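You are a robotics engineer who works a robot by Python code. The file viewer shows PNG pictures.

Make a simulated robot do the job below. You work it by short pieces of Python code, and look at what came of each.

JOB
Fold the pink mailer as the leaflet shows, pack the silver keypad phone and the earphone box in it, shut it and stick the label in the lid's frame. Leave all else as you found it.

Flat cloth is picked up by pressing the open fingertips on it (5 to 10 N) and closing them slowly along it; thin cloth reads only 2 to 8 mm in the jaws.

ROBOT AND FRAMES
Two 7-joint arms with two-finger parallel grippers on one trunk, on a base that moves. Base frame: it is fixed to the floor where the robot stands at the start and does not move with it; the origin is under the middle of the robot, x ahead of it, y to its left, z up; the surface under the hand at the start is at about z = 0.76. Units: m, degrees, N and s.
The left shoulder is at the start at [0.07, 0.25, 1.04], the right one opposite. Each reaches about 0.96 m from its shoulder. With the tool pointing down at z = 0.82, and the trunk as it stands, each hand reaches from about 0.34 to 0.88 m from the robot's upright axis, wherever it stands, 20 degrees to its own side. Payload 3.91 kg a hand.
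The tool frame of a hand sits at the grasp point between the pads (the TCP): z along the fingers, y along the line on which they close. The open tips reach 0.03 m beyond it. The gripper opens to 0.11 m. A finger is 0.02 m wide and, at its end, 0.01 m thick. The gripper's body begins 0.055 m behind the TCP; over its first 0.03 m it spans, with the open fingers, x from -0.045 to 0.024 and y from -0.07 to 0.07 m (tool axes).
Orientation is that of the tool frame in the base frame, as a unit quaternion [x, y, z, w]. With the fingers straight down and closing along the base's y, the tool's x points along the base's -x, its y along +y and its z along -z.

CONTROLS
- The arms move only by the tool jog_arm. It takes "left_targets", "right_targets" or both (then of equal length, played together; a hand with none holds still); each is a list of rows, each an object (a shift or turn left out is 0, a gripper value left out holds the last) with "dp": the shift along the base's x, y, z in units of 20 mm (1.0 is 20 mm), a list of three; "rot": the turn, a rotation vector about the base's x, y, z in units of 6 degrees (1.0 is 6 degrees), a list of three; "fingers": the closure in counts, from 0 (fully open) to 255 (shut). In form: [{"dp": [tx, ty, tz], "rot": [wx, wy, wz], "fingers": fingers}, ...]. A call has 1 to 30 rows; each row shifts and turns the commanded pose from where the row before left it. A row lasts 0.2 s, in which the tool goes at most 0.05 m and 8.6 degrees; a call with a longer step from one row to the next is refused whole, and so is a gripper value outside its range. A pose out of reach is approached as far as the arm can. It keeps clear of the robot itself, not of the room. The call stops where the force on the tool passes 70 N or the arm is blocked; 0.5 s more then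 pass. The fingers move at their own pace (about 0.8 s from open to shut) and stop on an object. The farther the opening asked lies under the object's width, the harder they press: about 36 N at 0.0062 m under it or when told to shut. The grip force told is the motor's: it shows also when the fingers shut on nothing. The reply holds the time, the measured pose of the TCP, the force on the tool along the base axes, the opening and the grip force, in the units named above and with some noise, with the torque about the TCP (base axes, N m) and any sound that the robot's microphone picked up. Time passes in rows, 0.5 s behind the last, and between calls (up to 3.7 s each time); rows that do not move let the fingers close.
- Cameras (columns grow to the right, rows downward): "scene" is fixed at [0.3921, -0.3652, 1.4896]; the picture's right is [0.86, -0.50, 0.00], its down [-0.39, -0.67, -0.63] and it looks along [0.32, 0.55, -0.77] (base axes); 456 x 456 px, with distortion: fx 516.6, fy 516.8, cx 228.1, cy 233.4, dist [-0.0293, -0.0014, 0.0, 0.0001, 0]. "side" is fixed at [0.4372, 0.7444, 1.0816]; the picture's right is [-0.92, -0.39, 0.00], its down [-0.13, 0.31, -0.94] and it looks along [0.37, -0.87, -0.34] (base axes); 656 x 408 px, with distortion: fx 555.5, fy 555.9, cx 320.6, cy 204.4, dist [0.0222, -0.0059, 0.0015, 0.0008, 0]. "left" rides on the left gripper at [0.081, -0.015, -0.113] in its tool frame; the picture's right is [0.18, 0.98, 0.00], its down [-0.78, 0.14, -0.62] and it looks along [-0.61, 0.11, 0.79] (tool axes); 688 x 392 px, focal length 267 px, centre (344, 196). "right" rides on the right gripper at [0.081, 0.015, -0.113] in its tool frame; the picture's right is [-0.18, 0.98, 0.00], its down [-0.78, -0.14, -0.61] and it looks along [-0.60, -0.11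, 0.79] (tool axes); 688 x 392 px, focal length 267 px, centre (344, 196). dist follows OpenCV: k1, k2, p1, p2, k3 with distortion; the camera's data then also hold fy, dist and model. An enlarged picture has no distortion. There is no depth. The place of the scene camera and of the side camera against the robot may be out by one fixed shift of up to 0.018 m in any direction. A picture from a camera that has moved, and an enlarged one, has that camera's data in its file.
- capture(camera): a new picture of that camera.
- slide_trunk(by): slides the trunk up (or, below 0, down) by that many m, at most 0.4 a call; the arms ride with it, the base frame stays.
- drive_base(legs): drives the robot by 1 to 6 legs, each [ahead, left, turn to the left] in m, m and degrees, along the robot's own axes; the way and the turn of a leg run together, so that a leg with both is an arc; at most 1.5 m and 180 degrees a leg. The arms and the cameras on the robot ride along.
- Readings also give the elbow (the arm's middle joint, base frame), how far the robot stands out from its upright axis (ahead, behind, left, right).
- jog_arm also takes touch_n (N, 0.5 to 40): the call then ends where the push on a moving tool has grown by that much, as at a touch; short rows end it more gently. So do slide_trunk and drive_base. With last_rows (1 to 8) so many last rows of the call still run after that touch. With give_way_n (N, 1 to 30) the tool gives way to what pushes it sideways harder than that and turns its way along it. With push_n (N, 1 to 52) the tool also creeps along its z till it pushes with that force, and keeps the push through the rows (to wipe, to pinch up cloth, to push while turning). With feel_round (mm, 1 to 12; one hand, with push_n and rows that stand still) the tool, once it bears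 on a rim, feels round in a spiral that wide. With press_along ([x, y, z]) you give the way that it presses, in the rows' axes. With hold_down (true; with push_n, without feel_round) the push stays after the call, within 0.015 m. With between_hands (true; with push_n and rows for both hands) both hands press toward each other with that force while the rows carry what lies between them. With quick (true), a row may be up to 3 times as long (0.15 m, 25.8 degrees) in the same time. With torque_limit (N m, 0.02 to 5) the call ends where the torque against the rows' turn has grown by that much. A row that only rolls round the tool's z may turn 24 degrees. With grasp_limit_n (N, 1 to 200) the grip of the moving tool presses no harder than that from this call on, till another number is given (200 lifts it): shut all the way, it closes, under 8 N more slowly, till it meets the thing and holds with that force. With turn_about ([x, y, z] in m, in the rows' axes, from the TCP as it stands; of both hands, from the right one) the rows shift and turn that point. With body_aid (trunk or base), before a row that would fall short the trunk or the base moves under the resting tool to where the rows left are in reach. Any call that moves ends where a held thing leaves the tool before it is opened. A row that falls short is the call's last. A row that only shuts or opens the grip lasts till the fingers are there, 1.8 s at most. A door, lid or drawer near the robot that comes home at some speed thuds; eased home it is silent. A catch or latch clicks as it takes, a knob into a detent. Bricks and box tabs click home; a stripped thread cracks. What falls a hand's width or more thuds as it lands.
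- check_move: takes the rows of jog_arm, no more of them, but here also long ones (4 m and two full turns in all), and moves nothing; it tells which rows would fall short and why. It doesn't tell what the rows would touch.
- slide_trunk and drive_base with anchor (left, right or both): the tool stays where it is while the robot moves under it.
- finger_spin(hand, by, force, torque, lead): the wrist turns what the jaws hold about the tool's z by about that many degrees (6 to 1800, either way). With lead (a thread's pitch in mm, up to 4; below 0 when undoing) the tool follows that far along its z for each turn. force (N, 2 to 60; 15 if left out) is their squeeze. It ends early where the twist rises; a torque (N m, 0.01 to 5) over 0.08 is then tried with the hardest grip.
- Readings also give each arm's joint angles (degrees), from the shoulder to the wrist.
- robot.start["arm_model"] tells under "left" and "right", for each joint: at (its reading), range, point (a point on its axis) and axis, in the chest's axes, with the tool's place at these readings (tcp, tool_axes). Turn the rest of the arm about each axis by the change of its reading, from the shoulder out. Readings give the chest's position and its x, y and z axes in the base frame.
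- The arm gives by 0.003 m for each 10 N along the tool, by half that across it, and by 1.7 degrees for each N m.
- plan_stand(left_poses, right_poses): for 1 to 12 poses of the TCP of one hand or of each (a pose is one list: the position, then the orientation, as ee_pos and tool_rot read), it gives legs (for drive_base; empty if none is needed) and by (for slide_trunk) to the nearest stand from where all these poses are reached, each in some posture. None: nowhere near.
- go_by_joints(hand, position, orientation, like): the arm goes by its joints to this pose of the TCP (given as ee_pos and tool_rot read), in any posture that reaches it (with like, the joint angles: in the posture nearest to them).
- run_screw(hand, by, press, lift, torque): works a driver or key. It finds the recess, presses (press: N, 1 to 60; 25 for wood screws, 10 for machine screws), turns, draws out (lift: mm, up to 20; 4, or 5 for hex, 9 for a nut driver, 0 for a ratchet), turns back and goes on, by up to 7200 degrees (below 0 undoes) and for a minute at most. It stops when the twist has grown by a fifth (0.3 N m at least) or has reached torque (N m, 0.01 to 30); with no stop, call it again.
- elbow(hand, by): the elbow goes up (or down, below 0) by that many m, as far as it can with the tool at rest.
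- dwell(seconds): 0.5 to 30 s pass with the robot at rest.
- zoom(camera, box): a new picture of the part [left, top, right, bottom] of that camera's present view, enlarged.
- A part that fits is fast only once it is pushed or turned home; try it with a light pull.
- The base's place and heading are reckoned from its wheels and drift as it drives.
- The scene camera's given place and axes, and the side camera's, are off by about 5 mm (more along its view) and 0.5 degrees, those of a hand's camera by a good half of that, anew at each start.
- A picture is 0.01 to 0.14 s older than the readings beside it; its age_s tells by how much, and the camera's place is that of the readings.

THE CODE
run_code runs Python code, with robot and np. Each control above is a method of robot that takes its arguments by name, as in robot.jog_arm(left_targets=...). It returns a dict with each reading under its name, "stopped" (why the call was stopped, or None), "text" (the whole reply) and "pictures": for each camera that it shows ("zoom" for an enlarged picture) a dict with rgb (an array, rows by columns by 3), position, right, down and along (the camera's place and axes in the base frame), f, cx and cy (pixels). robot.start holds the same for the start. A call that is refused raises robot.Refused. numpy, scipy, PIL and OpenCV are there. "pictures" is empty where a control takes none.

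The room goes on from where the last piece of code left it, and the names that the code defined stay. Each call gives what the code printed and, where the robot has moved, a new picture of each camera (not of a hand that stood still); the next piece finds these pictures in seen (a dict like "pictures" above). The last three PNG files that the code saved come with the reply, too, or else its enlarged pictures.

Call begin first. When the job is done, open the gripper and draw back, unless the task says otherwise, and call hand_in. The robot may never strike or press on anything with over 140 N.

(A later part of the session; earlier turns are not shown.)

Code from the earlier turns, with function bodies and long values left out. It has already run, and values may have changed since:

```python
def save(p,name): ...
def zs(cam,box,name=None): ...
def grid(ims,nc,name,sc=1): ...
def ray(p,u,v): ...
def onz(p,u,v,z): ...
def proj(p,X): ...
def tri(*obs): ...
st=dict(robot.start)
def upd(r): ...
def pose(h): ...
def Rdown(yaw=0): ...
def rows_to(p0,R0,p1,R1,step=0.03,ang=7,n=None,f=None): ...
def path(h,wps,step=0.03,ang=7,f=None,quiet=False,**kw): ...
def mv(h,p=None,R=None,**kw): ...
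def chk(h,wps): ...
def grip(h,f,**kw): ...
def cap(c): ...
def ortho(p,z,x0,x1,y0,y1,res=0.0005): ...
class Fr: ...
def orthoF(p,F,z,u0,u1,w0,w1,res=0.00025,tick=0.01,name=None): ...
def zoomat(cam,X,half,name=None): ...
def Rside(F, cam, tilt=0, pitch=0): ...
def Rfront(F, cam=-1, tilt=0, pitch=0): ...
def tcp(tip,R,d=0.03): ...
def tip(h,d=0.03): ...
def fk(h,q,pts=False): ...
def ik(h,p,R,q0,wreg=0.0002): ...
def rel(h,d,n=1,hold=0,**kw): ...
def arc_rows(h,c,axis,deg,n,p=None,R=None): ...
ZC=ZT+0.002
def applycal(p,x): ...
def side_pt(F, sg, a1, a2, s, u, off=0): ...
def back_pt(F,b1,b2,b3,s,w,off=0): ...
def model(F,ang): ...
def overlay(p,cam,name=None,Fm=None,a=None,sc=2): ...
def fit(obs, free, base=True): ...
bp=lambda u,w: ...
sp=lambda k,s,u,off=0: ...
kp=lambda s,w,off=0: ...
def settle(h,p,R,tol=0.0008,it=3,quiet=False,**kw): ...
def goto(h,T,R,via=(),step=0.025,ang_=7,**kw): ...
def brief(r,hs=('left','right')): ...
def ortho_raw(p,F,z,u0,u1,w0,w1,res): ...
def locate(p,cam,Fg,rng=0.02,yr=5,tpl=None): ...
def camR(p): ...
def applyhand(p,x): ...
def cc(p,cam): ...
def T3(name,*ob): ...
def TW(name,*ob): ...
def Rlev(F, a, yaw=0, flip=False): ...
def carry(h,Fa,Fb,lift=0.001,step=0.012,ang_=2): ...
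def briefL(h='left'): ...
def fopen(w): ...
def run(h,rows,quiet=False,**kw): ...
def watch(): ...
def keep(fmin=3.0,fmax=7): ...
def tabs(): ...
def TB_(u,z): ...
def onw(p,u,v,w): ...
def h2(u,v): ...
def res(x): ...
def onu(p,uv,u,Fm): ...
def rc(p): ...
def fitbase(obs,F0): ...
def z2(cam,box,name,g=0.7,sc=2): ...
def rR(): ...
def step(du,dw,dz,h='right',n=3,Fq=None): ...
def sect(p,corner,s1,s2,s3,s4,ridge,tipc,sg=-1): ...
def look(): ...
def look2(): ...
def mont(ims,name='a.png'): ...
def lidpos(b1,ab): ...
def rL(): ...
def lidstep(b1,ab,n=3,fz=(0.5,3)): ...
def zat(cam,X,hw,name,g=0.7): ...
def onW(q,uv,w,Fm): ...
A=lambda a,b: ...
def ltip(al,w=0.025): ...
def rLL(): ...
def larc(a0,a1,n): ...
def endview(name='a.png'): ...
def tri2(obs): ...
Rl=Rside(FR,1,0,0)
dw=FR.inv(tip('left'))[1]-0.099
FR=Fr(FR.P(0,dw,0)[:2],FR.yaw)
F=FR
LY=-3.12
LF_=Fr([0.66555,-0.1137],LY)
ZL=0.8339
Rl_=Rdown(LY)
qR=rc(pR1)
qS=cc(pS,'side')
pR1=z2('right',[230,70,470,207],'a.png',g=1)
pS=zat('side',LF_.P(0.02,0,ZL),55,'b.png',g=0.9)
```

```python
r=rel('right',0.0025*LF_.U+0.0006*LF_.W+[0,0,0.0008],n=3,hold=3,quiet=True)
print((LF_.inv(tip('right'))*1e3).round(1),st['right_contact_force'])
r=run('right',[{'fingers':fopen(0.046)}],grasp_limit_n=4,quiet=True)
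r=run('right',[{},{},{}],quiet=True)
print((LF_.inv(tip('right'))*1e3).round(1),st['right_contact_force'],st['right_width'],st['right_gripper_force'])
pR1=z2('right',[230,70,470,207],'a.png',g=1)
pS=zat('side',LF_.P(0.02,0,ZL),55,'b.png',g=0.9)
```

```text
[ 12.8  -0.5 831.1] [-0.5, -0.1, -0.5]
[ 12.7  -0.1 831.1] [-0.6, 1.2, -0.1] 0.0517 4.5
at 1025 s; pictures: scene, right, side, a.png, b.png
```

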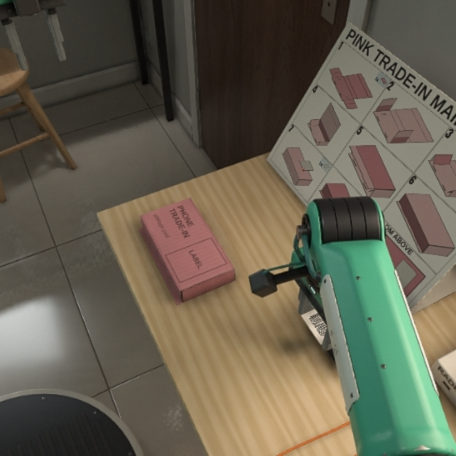

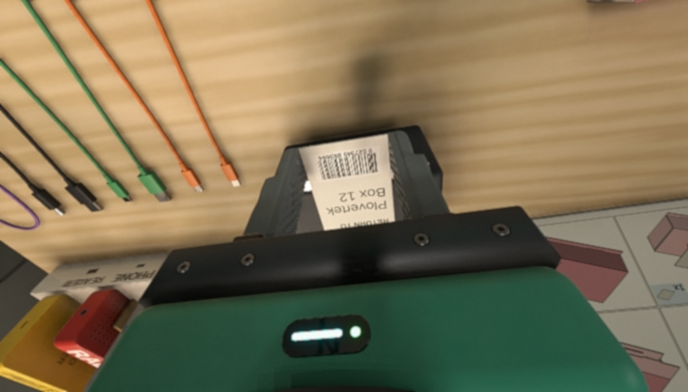

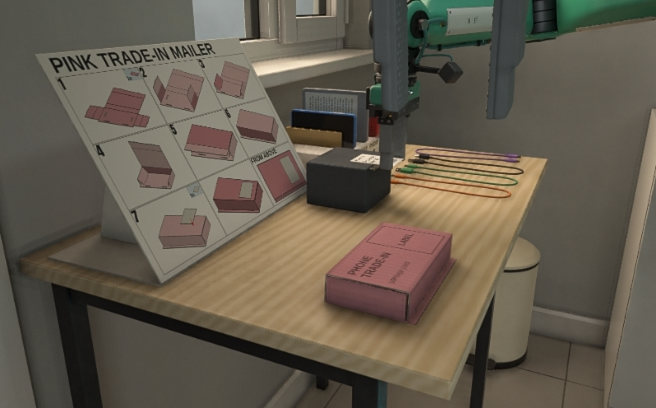

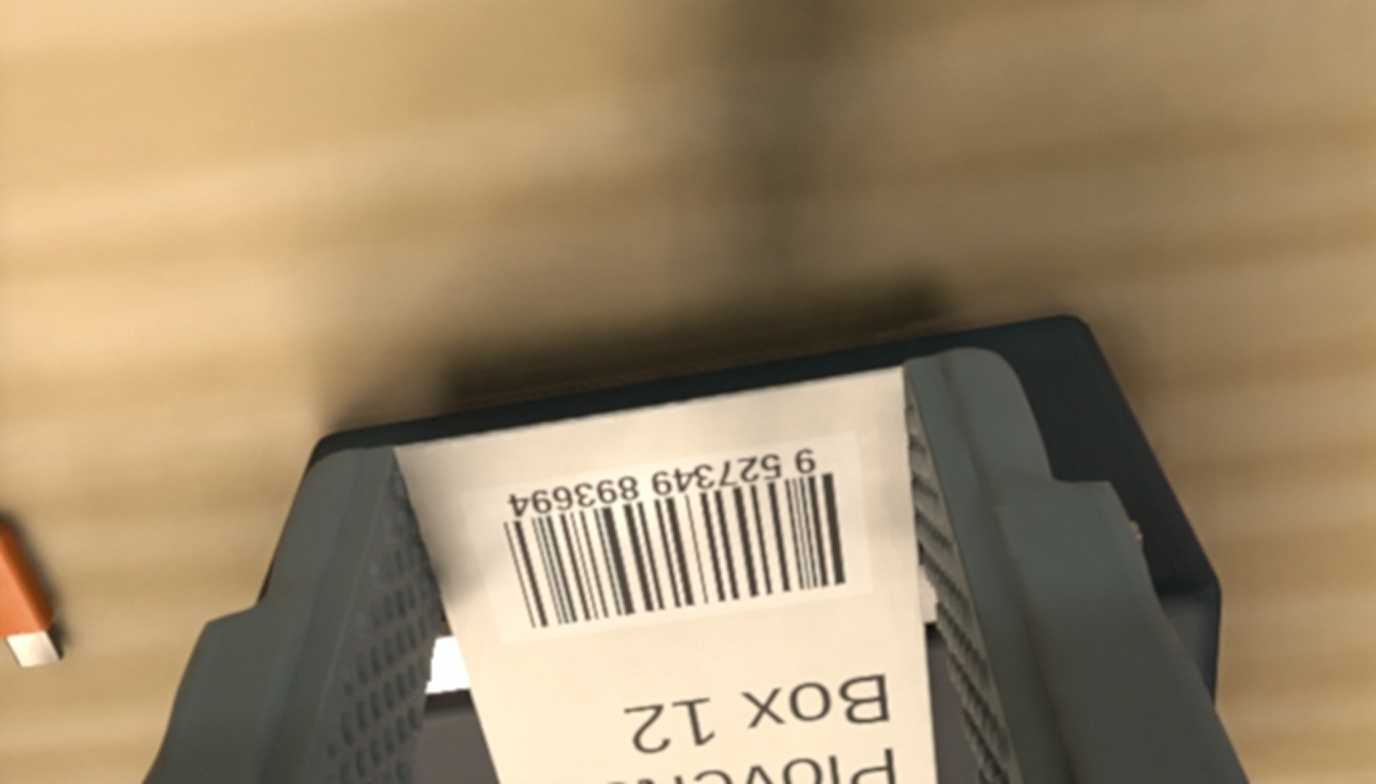

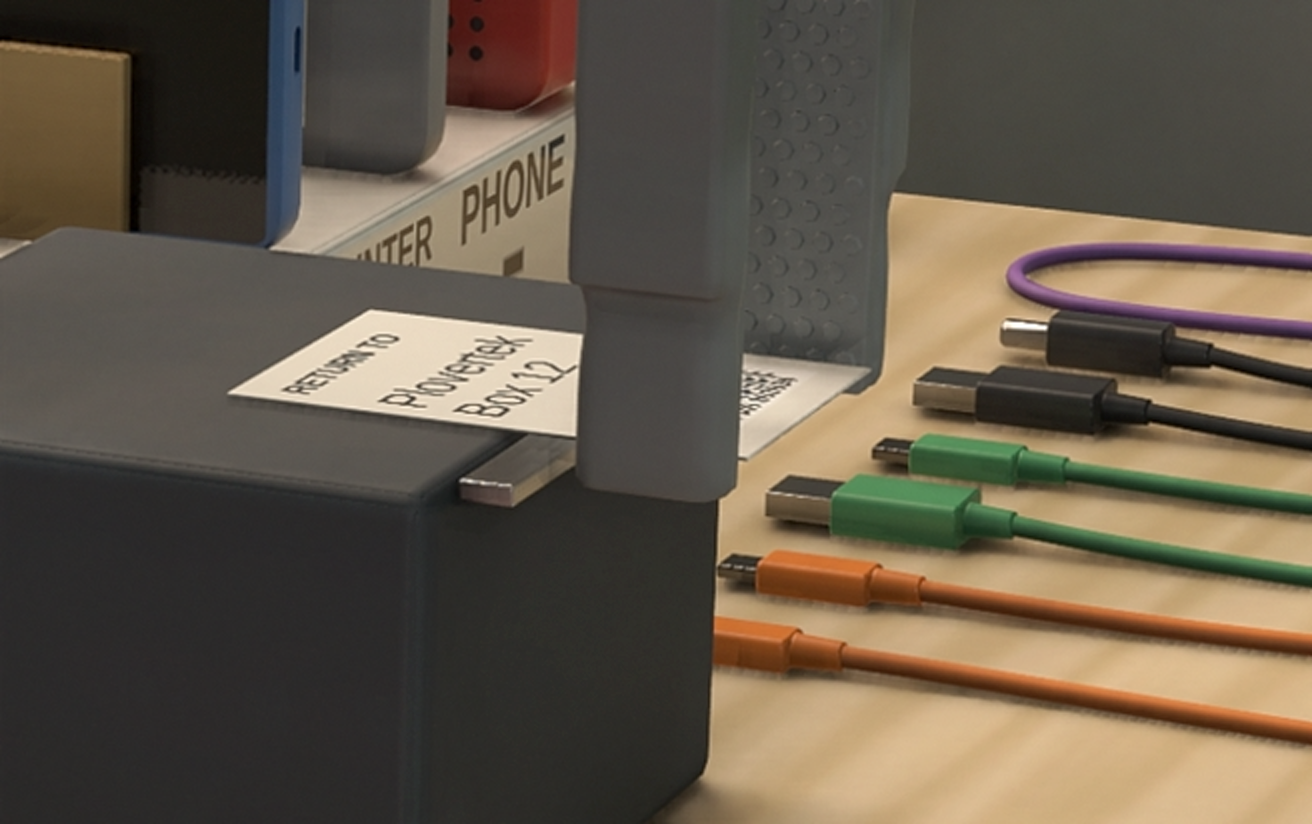

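```python
def rl(): print((LF_.inv(tip('right'))*1e3).round(1),st['right_contact_force'],st['right_torque'],st['right_width'],st['right_gripper_force'])
r=rel('right',[0,0,0.0012],n=2,hold=3,quiet=True); rl()
r=rel('right',[0,0,0.0018],n=3,hold=3,quiet=True); rl()
pR1=z2('right',[230,70,470,207],'a.png',g=1)
pS=zat('side',LF_.P(0.02,0,ZL),55,'b.png',g=0.9)
```

```text
[ 12.5  -0.  831.6] [0.0, -0.3, -0.8] [-0.01, -0.03, 0.0] 0.0517 4.5
[ 10.2  -1.3 834.4] [0.2, -0.6, 0.4] [-0.01, 0.0, 0.02] 0.0517 4.4
at 1028 s; pictures: scene, side, a.png, b.png
```

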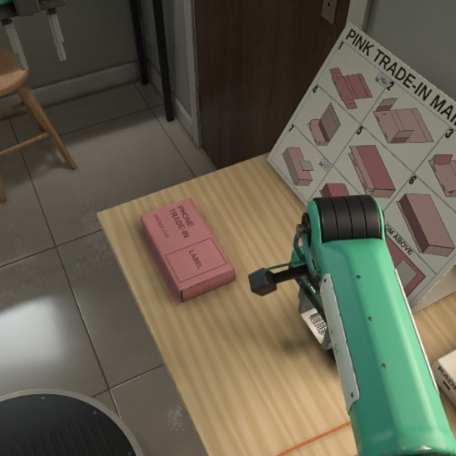

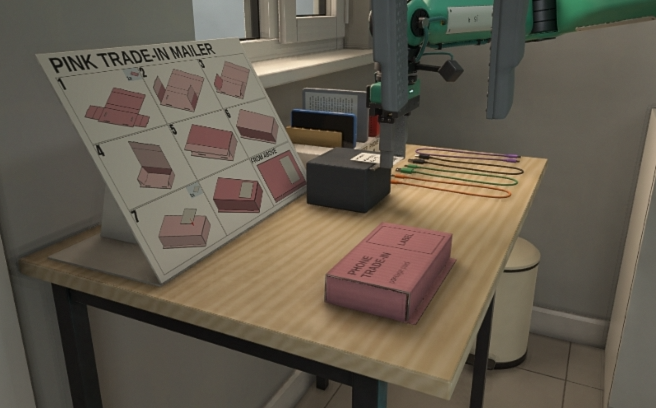

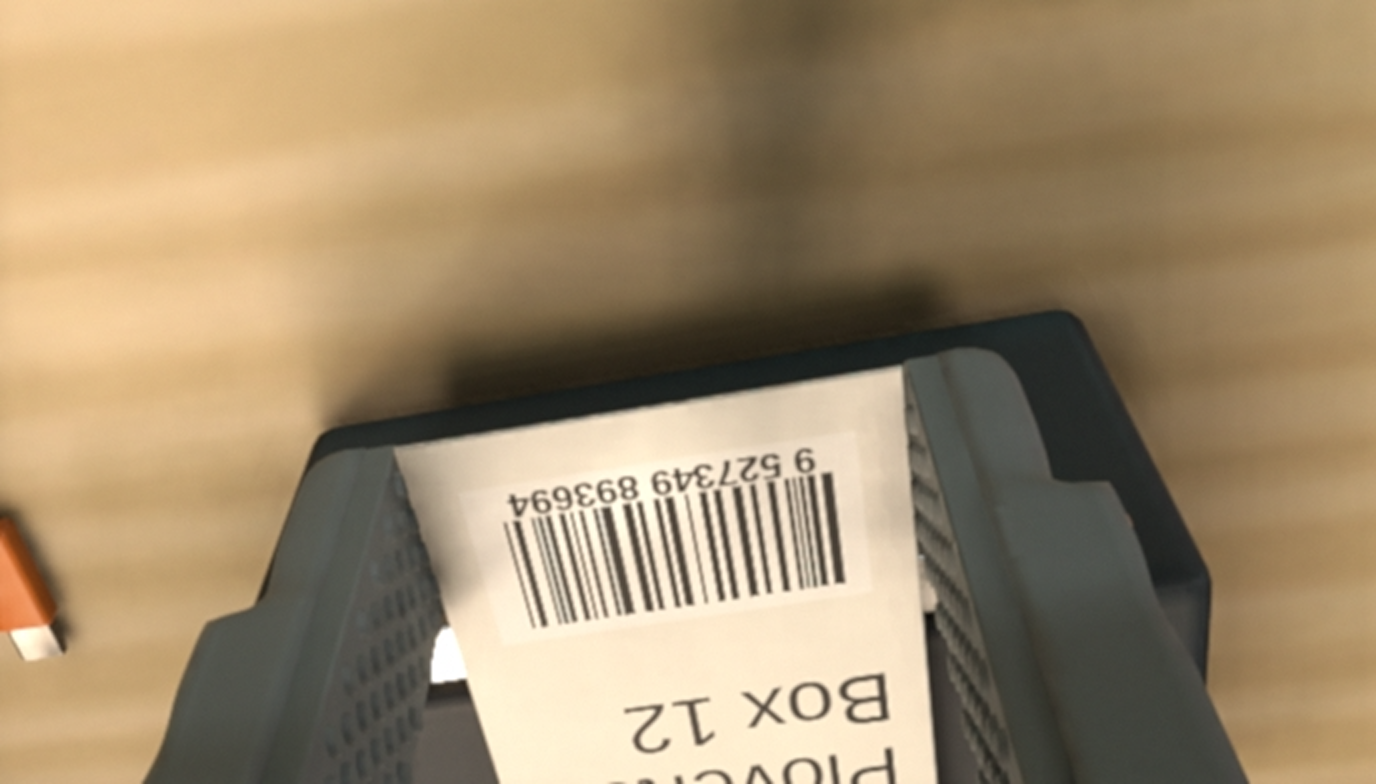

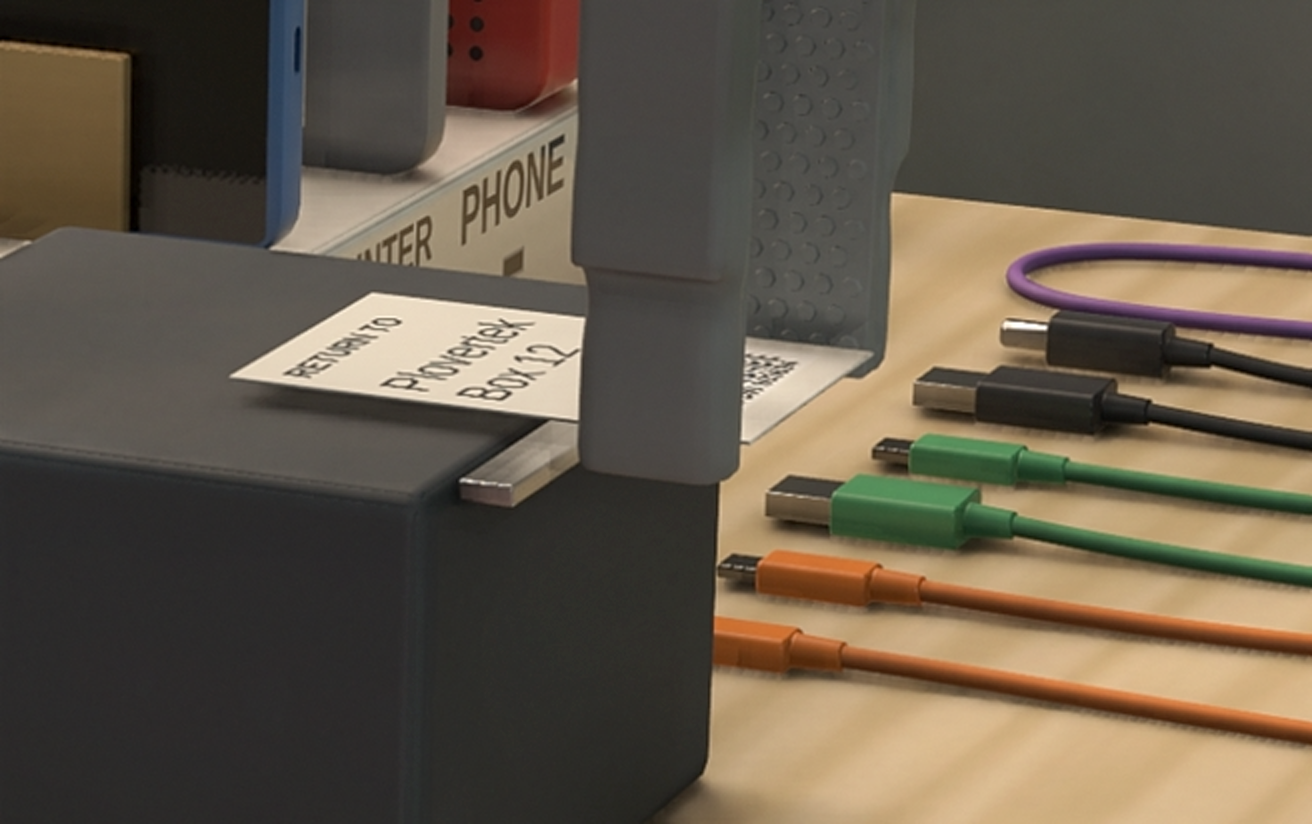

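```python
ZLID=ZC+0.0345
rel('right',[0,0,0.02],n=5,quiet=True)
Rp2=Rdown(FR.yaw)
tgt=FR.P(0.0575-0.0375+0.0115,-0.0445,ZLID+0.022)
goto('right',tgt,Rp2,via=[(LF_.P(-0.03,0.03,ZL+0.022),Rl_),(tgt+[0,0,0.025],Rp2)],step=0.012,quiet=True); rR()
pR1=z2('right',[230,70,470,240],'a.png',g=1)
pS=zat('side',FR.P(0.057,-0.044,ZLID+0.01),70,'b.png',g=0.9)
pC=zat('scene',FR.P(0.057,-0.044,ZLID+0.01),50,'c.png',g=0.9)
```

```text
R tip [ 30.6 -45.1  56.1] F uwz [ 0.8 -0.5 -0.2] open 51.7 g 4.3 | L F [-0.4 -0.7  0.3]
at 1037 s; pictures: scene, right, side, a.png, b.png, c.png
```

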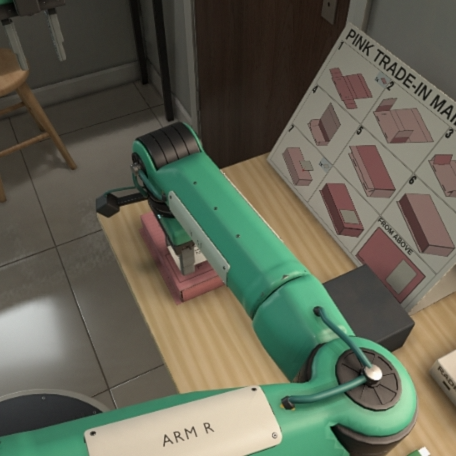

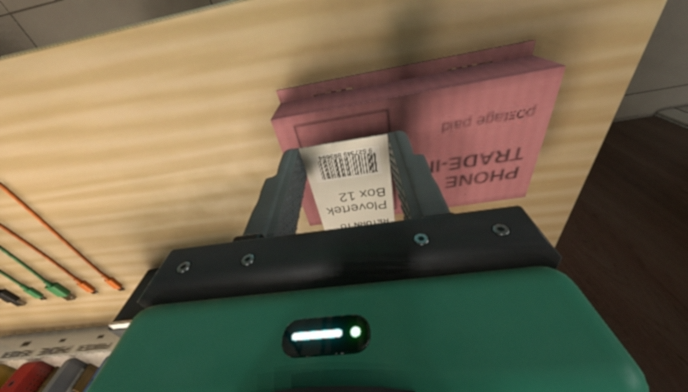

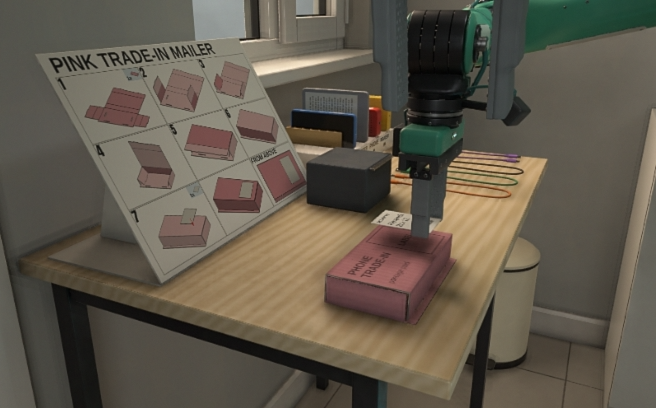

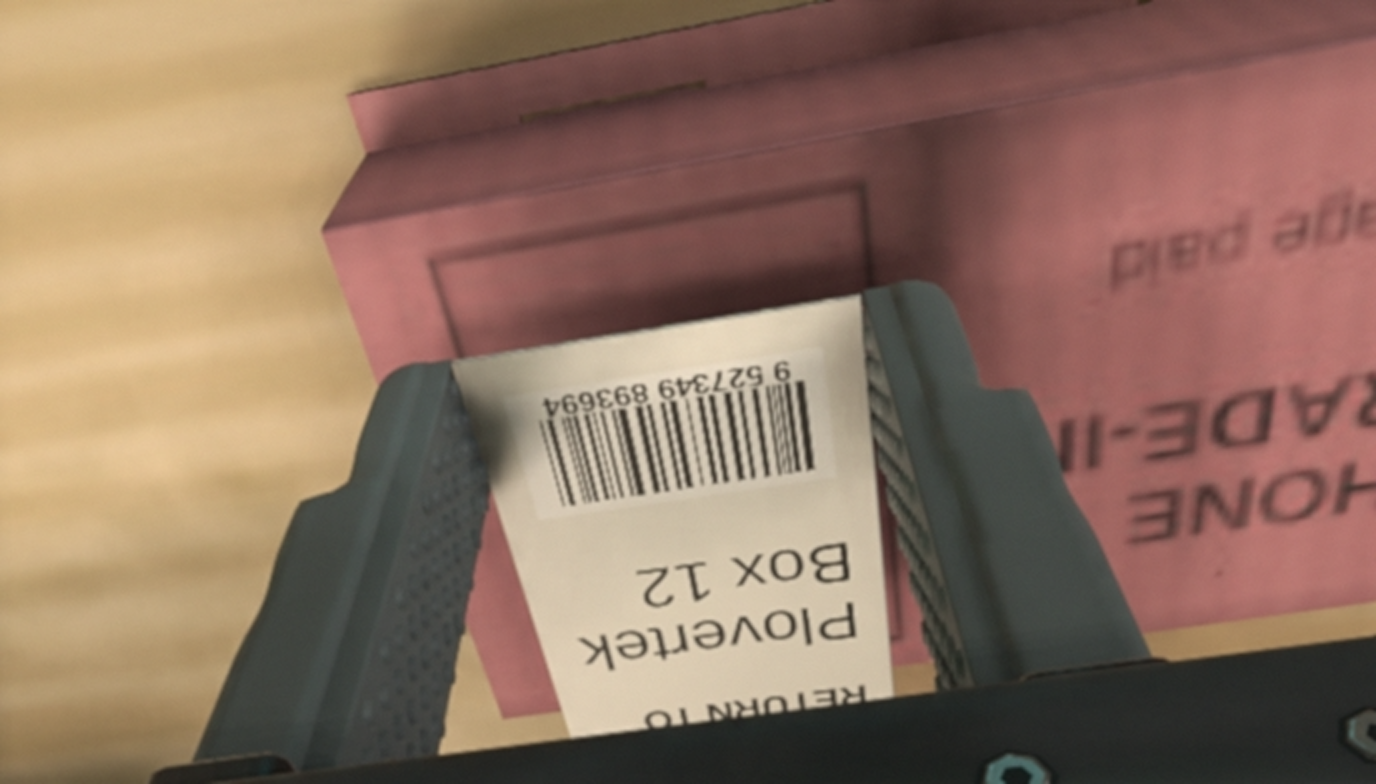

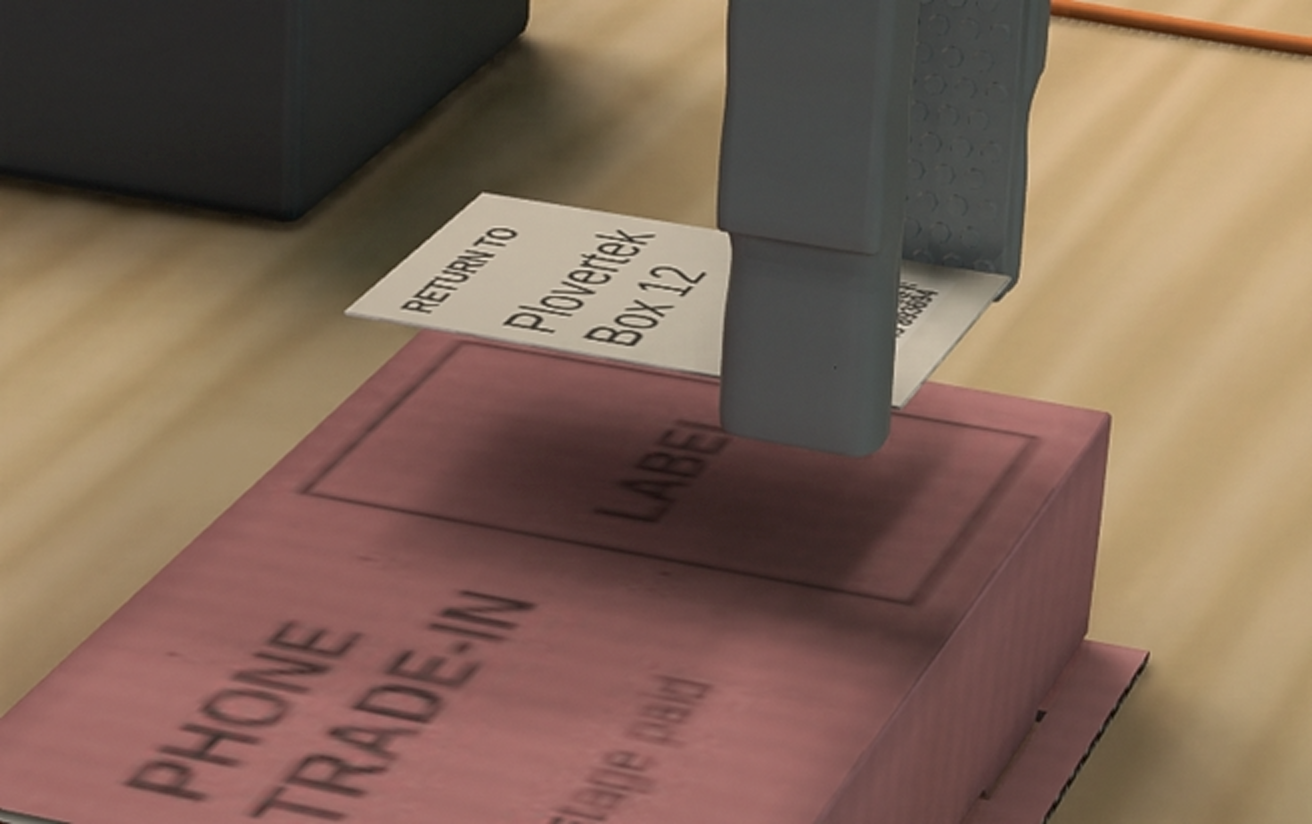

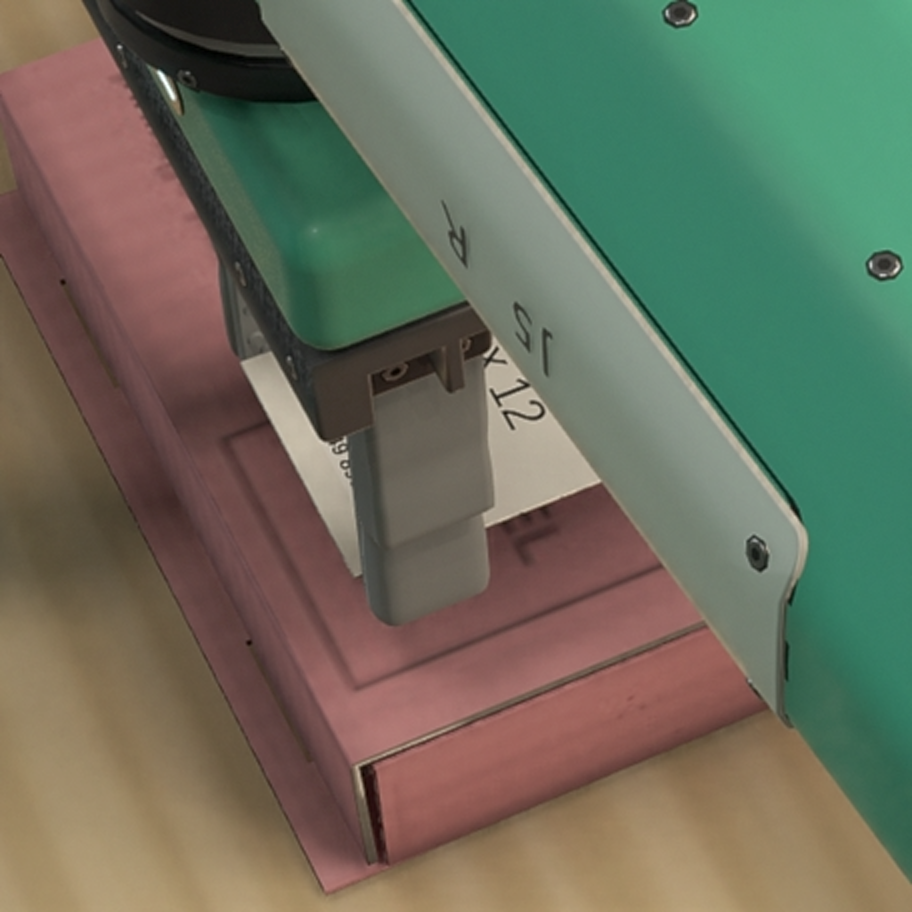

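```python
qR=rc(pR1); qS=cc(pS,'side')
def show(n,X,e=0): print(n,((FR.inv(X)-[0,0,ZC])*1e3).round(1),round(e*1e3,1))
Q={}
for n,a,b in (('frame nl',(861,184),(914,602)),('frame nr',(431,260),(1035,438)),('frame fl',(901,637),(303,490)),('lab nl',(862,293),(901,407)),('lab nr',(452,361),(1009,277)),('lid nr',(322,231),(1111,413))):
    X,e=tri2([(qR,h2(*a)),(qS,h2(*b))]); Q[n]=X; show(n,X,e)
zl=(Q['lab nl'][2]+Q['lab nr'][2])/2; zf=np.mean([Q[k][2] for k in('frame nl','frame nr','frame fl')])
show('lab fl',onz(qS,*h2(346,313),zl)); show('lab fr',onz(qS,*h2(484,193),zl)); show('frame fr',onz(qS,*h2(463,342),zf))
show('lab edge l',onz(qR,*h2(893,697),zl)); show('lab edge r',onz(qR,*h2(570,737),zl))
for n,a in (('frame nl',(861,184)),('frame nr',(431,260)),('frame fl',(901,637))): show(n+' R only',onz(qR,*h2(*a),zf))
```

```text
frame nl [ 16.8 -15.2  32.8] 1.0
frame nr [ 16.7 -76.2  32.4] 0.9
frame fl [100.4 -14.9  32.4] 1.2
lab nl [ 21.  -18.6  57.5] 1.1
lab nr [ 20.7 -71.   57.2] 1.0
lid nr [  9.6 -90.   32.4] 0.8
lab fl [ 98.  -20.4  57.4] 0.0
lab fr [ 97.2 -72.3  57.4] 0.0
frame fr [100.9 -76.4  32.6] 0.0
lab edge l [ 88.8 -19.5  57.4] 0.0
lab edge r [ 88.1 -71.3  57.4] 0.0
frame nl R only [ 15.8 -15.2  32.6] 0.0
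frame nr R only [ 15.7 -76.2  32.6] 0.0
frame fl R only [ 98.6 -15.   32.6] 0.0
at 1037 s; pictures: none, as the robot has not moved
```

```python
rows=[{'dp':((-0.0008*FR.W+np.array([0,0,-0.017]))/8/0.02).tolist(),'rot':[0,0,0.5/8/6]} for i in range(8)]+[{},{},{}]
r=run('right',rows,quiet=True); rR()
pR1=z2('right',[230,70,470,240],'a.png',g=1)
pS=zat('side',FR.P(0.057,-0.044,ZLID+0.005),60,'b.png',g=0.9)
```

```text
R tip [ 31.5 -45.2  40.6] F uwz [ 0.6 -0.3  0.3] open 51.7 g 4.5 | L F [-0.2 -0.6 -0.5]
at 1039 s; pictures: scene, right, side, a.png, b.png
```

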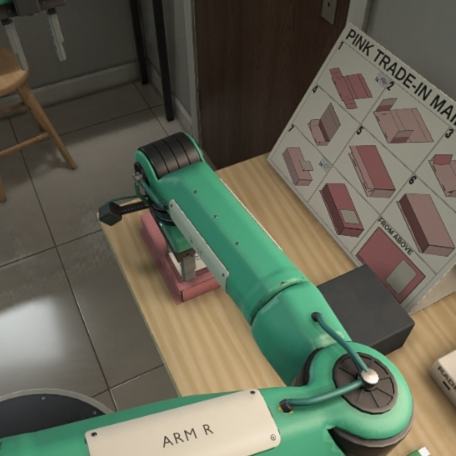

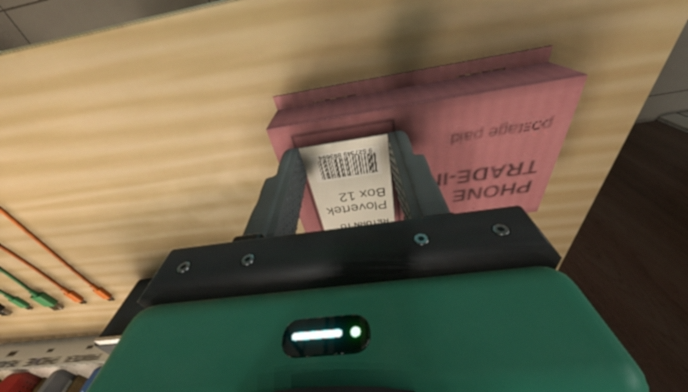

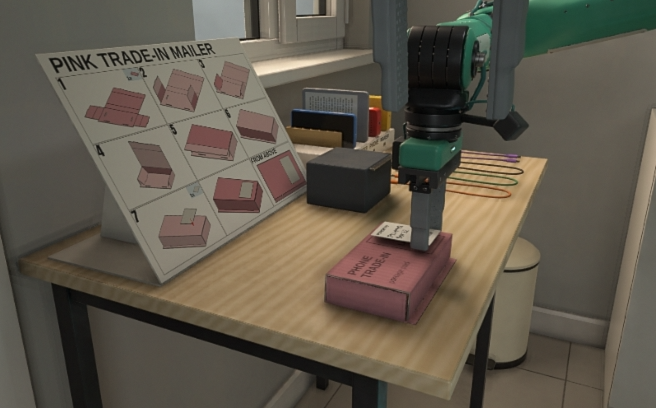

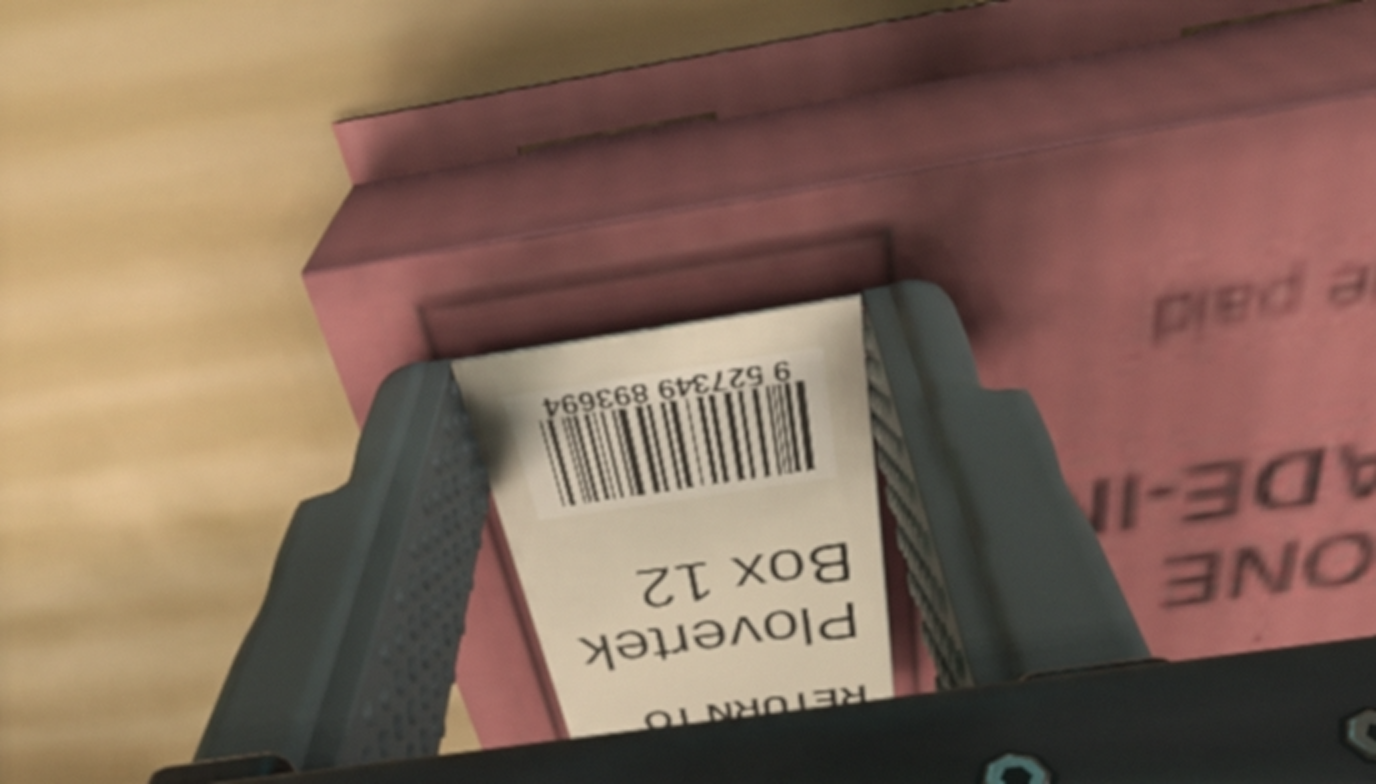

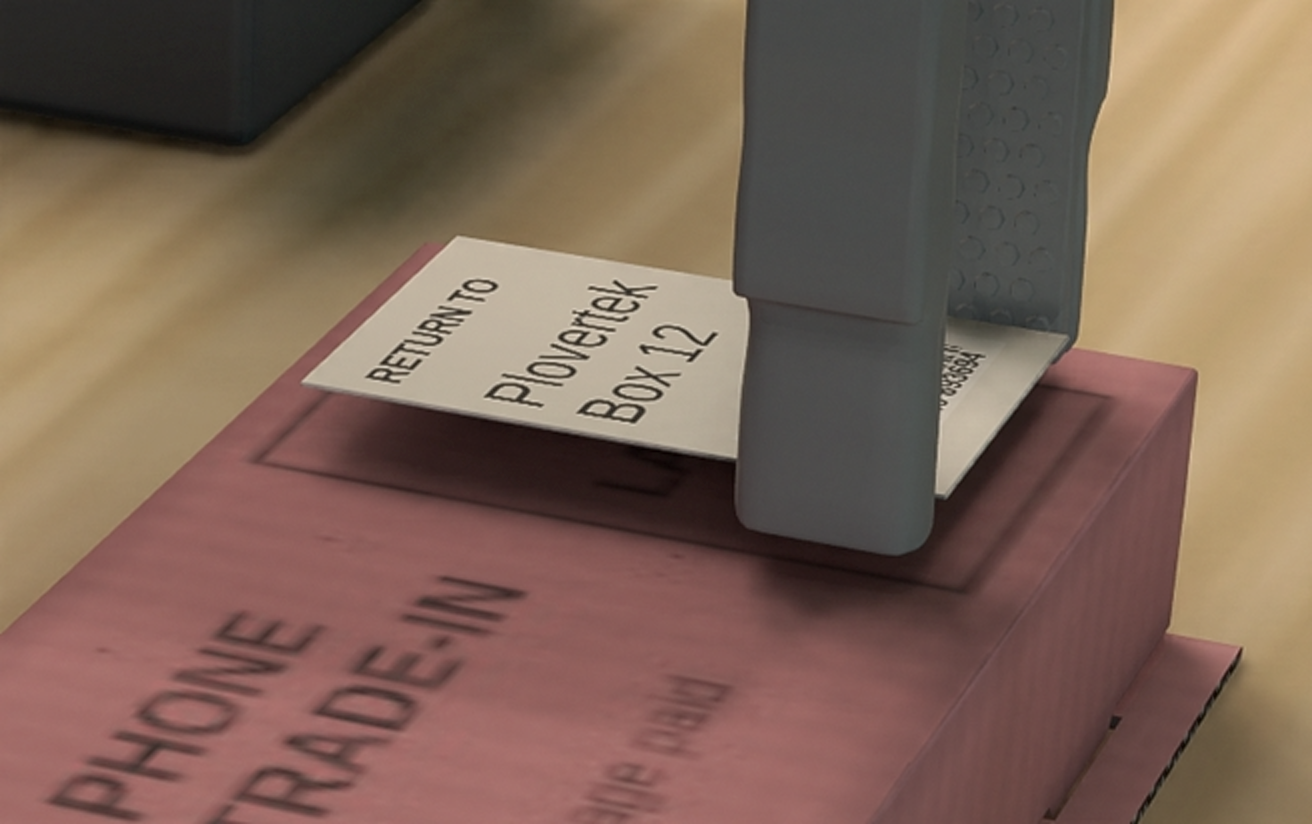

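```python
qR=rc(pR1); qS=cc(pS,'side')
Q={}
for n,a,b in (('frame nl',(887,234),(966,591)),('frame nr',(420,308),(1112,397)),('frame fl',(916,672),(255,461)),('lab nl',(862,293),(944,497)),('lab nr',(452,361),(1067,336))):
    X,e=tri2([(qR,h2(*a)),(qS,h2(*b))]); Q[n]=X; show(n,X,e)
zl=(Q['lab nl'][2]+Q['lab nr'][2])/2
show('lab edge l',onz(qR,*h2(893,697),zl)); show('lab edge r',onz(qR,*h2(570,737),zl))
dN=FR.inv((Q['frame nl']+Q['frame nr'])/2)-FR.inv((Q['lab nl']+Q['lab nr'])/2)+[0.0043,0,0]; print(dN*1e3)
assert np.abs(dN[:2]).max()<0.003
step(dN[0]*1e3,dN[1]*1e3,-2.0)
for i in range(7):
    step(0,0,-0.8,n=2)
    if st['right_contact_force'][2]>1.5: break
pR1=z2('right',[230,70,470,240],'a.png',g=1)
pS=zat('side',FR.P(0.057,-0.044,ZLID+0.005),60,'b.png',g=0.9)
```

```text
frame nl [ 17.1 -14.5  33. ] 0.7
frame nr [ 16.5 -75.7  33. ] 0.6
frame fl [ 98.4 -13.9  31. ] 3.5
lab nl [ 21.  -19.   41.4] 1.2
lab nr [ 21.1 -71.4  41.3] 0.9
lab edge l [ 88.7 -19.1  41.3] 0.0
lab edge r [ 88.5 -71.   41.3] 0.0
[ 0.0666  0.1231 -8.3545]
R tip [ 30.  -44.7  37.8] F uwz [ 0.  -0.2 -0.4] open 51.7 g 4.5 | L F [ 1.3 -0.4  0.2]
R tip [ 31.9 -45.4  36. ] F uwz [ 0.1 -0.5  0. ] open 51.7 g 4.1 | L F [-0.2 -0.  -0.3]
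R tip [ 31.6 -44.   36.2] F uwz [-0.2 -0.1  0.5] open 51.7 g 4.0 | L F [ 0.3 -0.6 -0.1]
R tip [ 30.5 -45.1  34.9] F uwz [0.7 1.3 0.7] open 51.6 g 4.8 | L F [ 0.3  0.5 -0.5]
R tip [ 30.5 -45.1  34.9] F uwz [0.  1.1 0.6] open 51.6 g 4.2 | L F [-0.5 -0.2 -0.3]
R tip [ 30.5 -45.2  34.8] F uwz [-1.4  0.9  2.2] open 51.5 g 4.6 | L F [ 0.7  0.1 -0.4]
at 1046 s; pictures: scene, right, side, a.png, b.png
```

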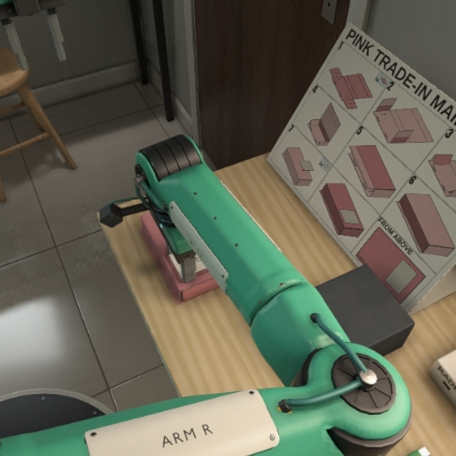

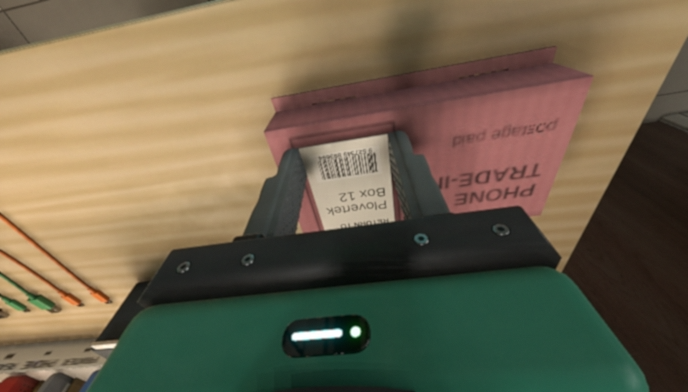

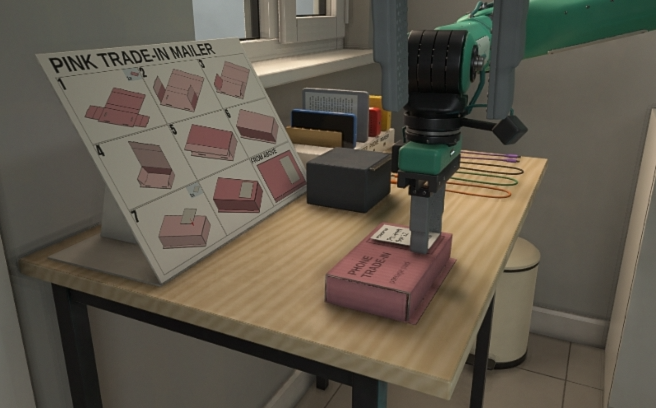

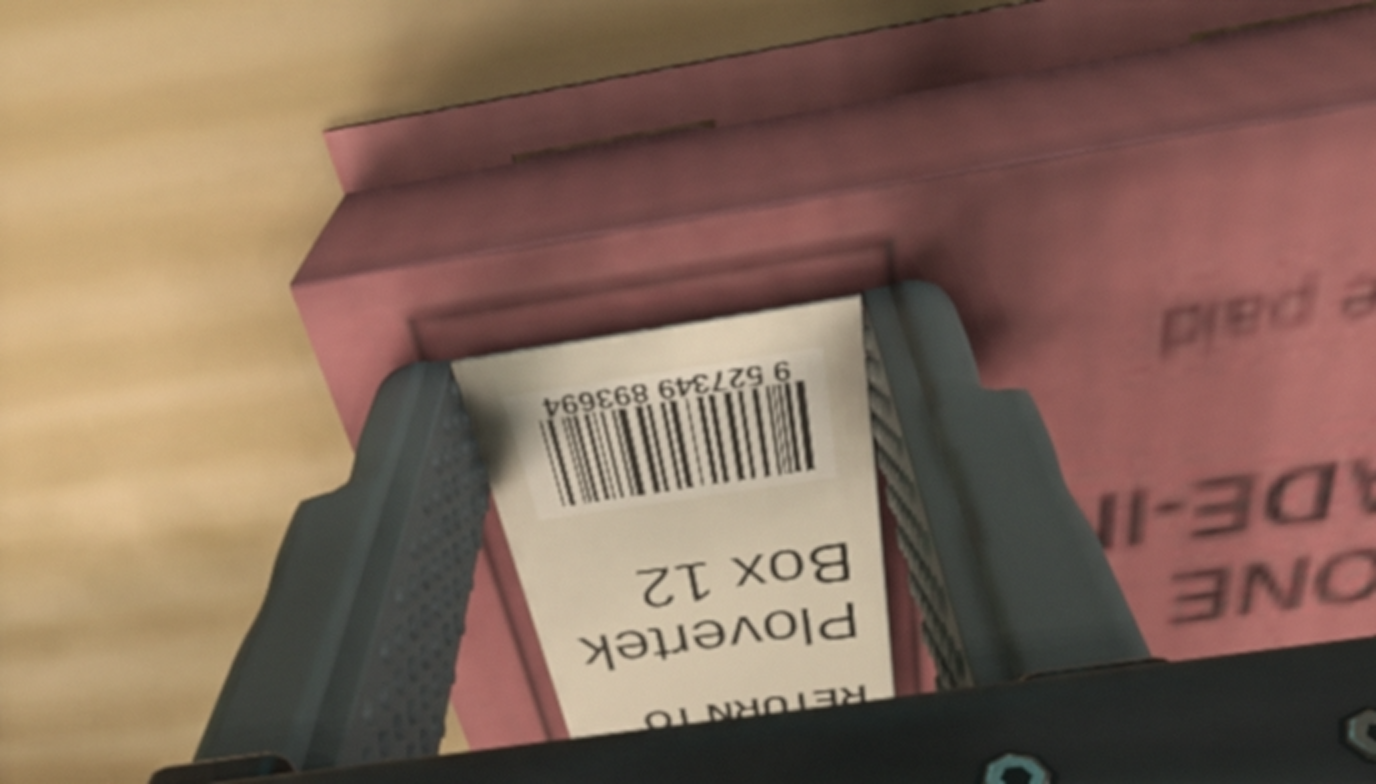

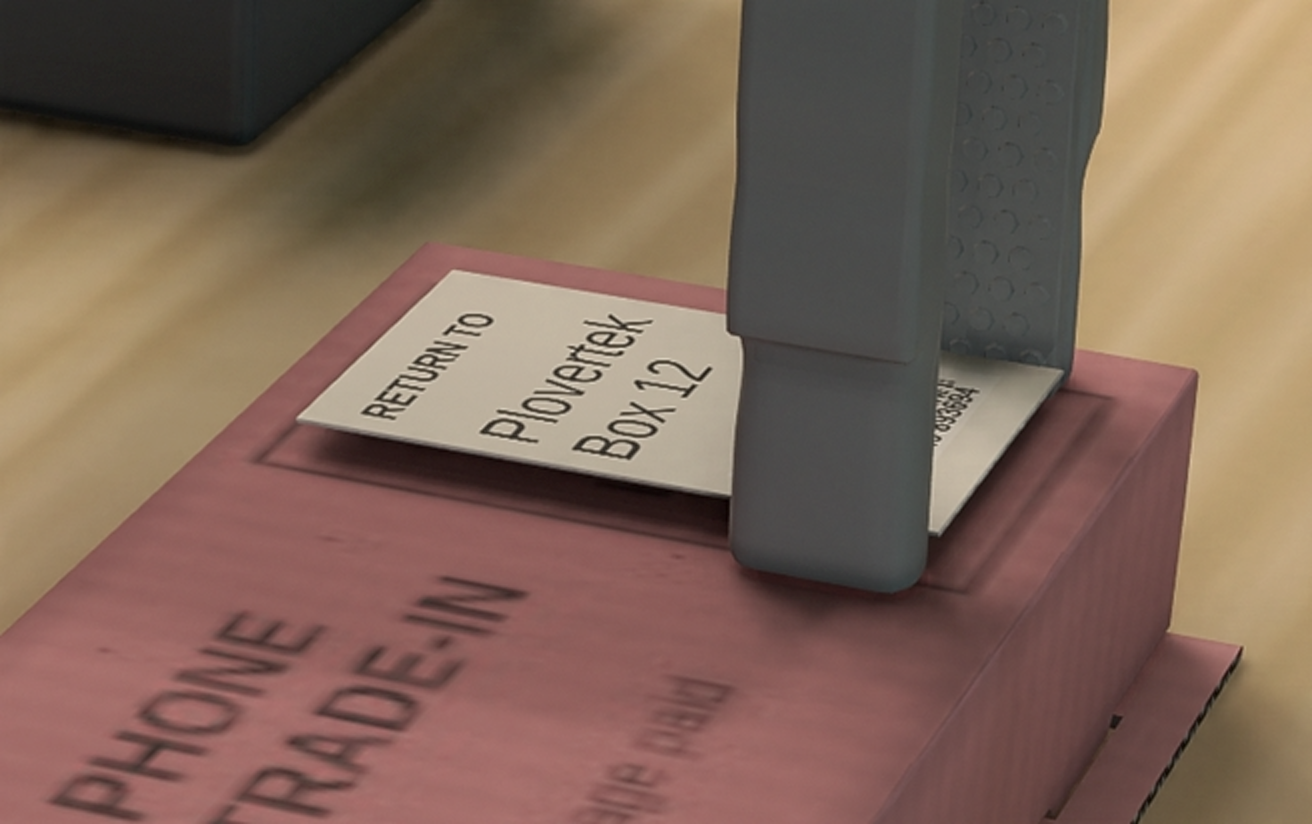

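```python
step(0,0,0.7,n=1)
r=run('right',[{'fingers':fopen(0.058)},{},{},{}],quiet=True); rR()
r=run('right',[{'fingers':fopen(0.066)},{}],quiet=True)
step(0,0,12,n=4)
pR1=z2('right',[230,70,470,240],'a.png',g=1)
pS=zat('side',FR.P(0.057,-0.044,ZLID+0.005),60,'b.png',g=0.9)
```

```text
R tip [ 30.5 -45.2  34.7] F uwz [-1.6 -0.3  2.8] open 51.5 g 4.9 | L F [-0.2  0.9 -0.5]
R tip [ 30.1 -44.9  34.7] F uwz [-1.2 -0.1  2.6] open 57.7 g 0.0 | L F [ 0.1 -1.4 -0.3]
R tip [ 31.5 -44.8  46.5] F uwz [ 0.5  0.5 -0.4] open 65.8 g 0.1 | L F [-0.3 -0.3 -0.3]
at 1050 s; pictures: scene, right, side, a.png, b.png
```

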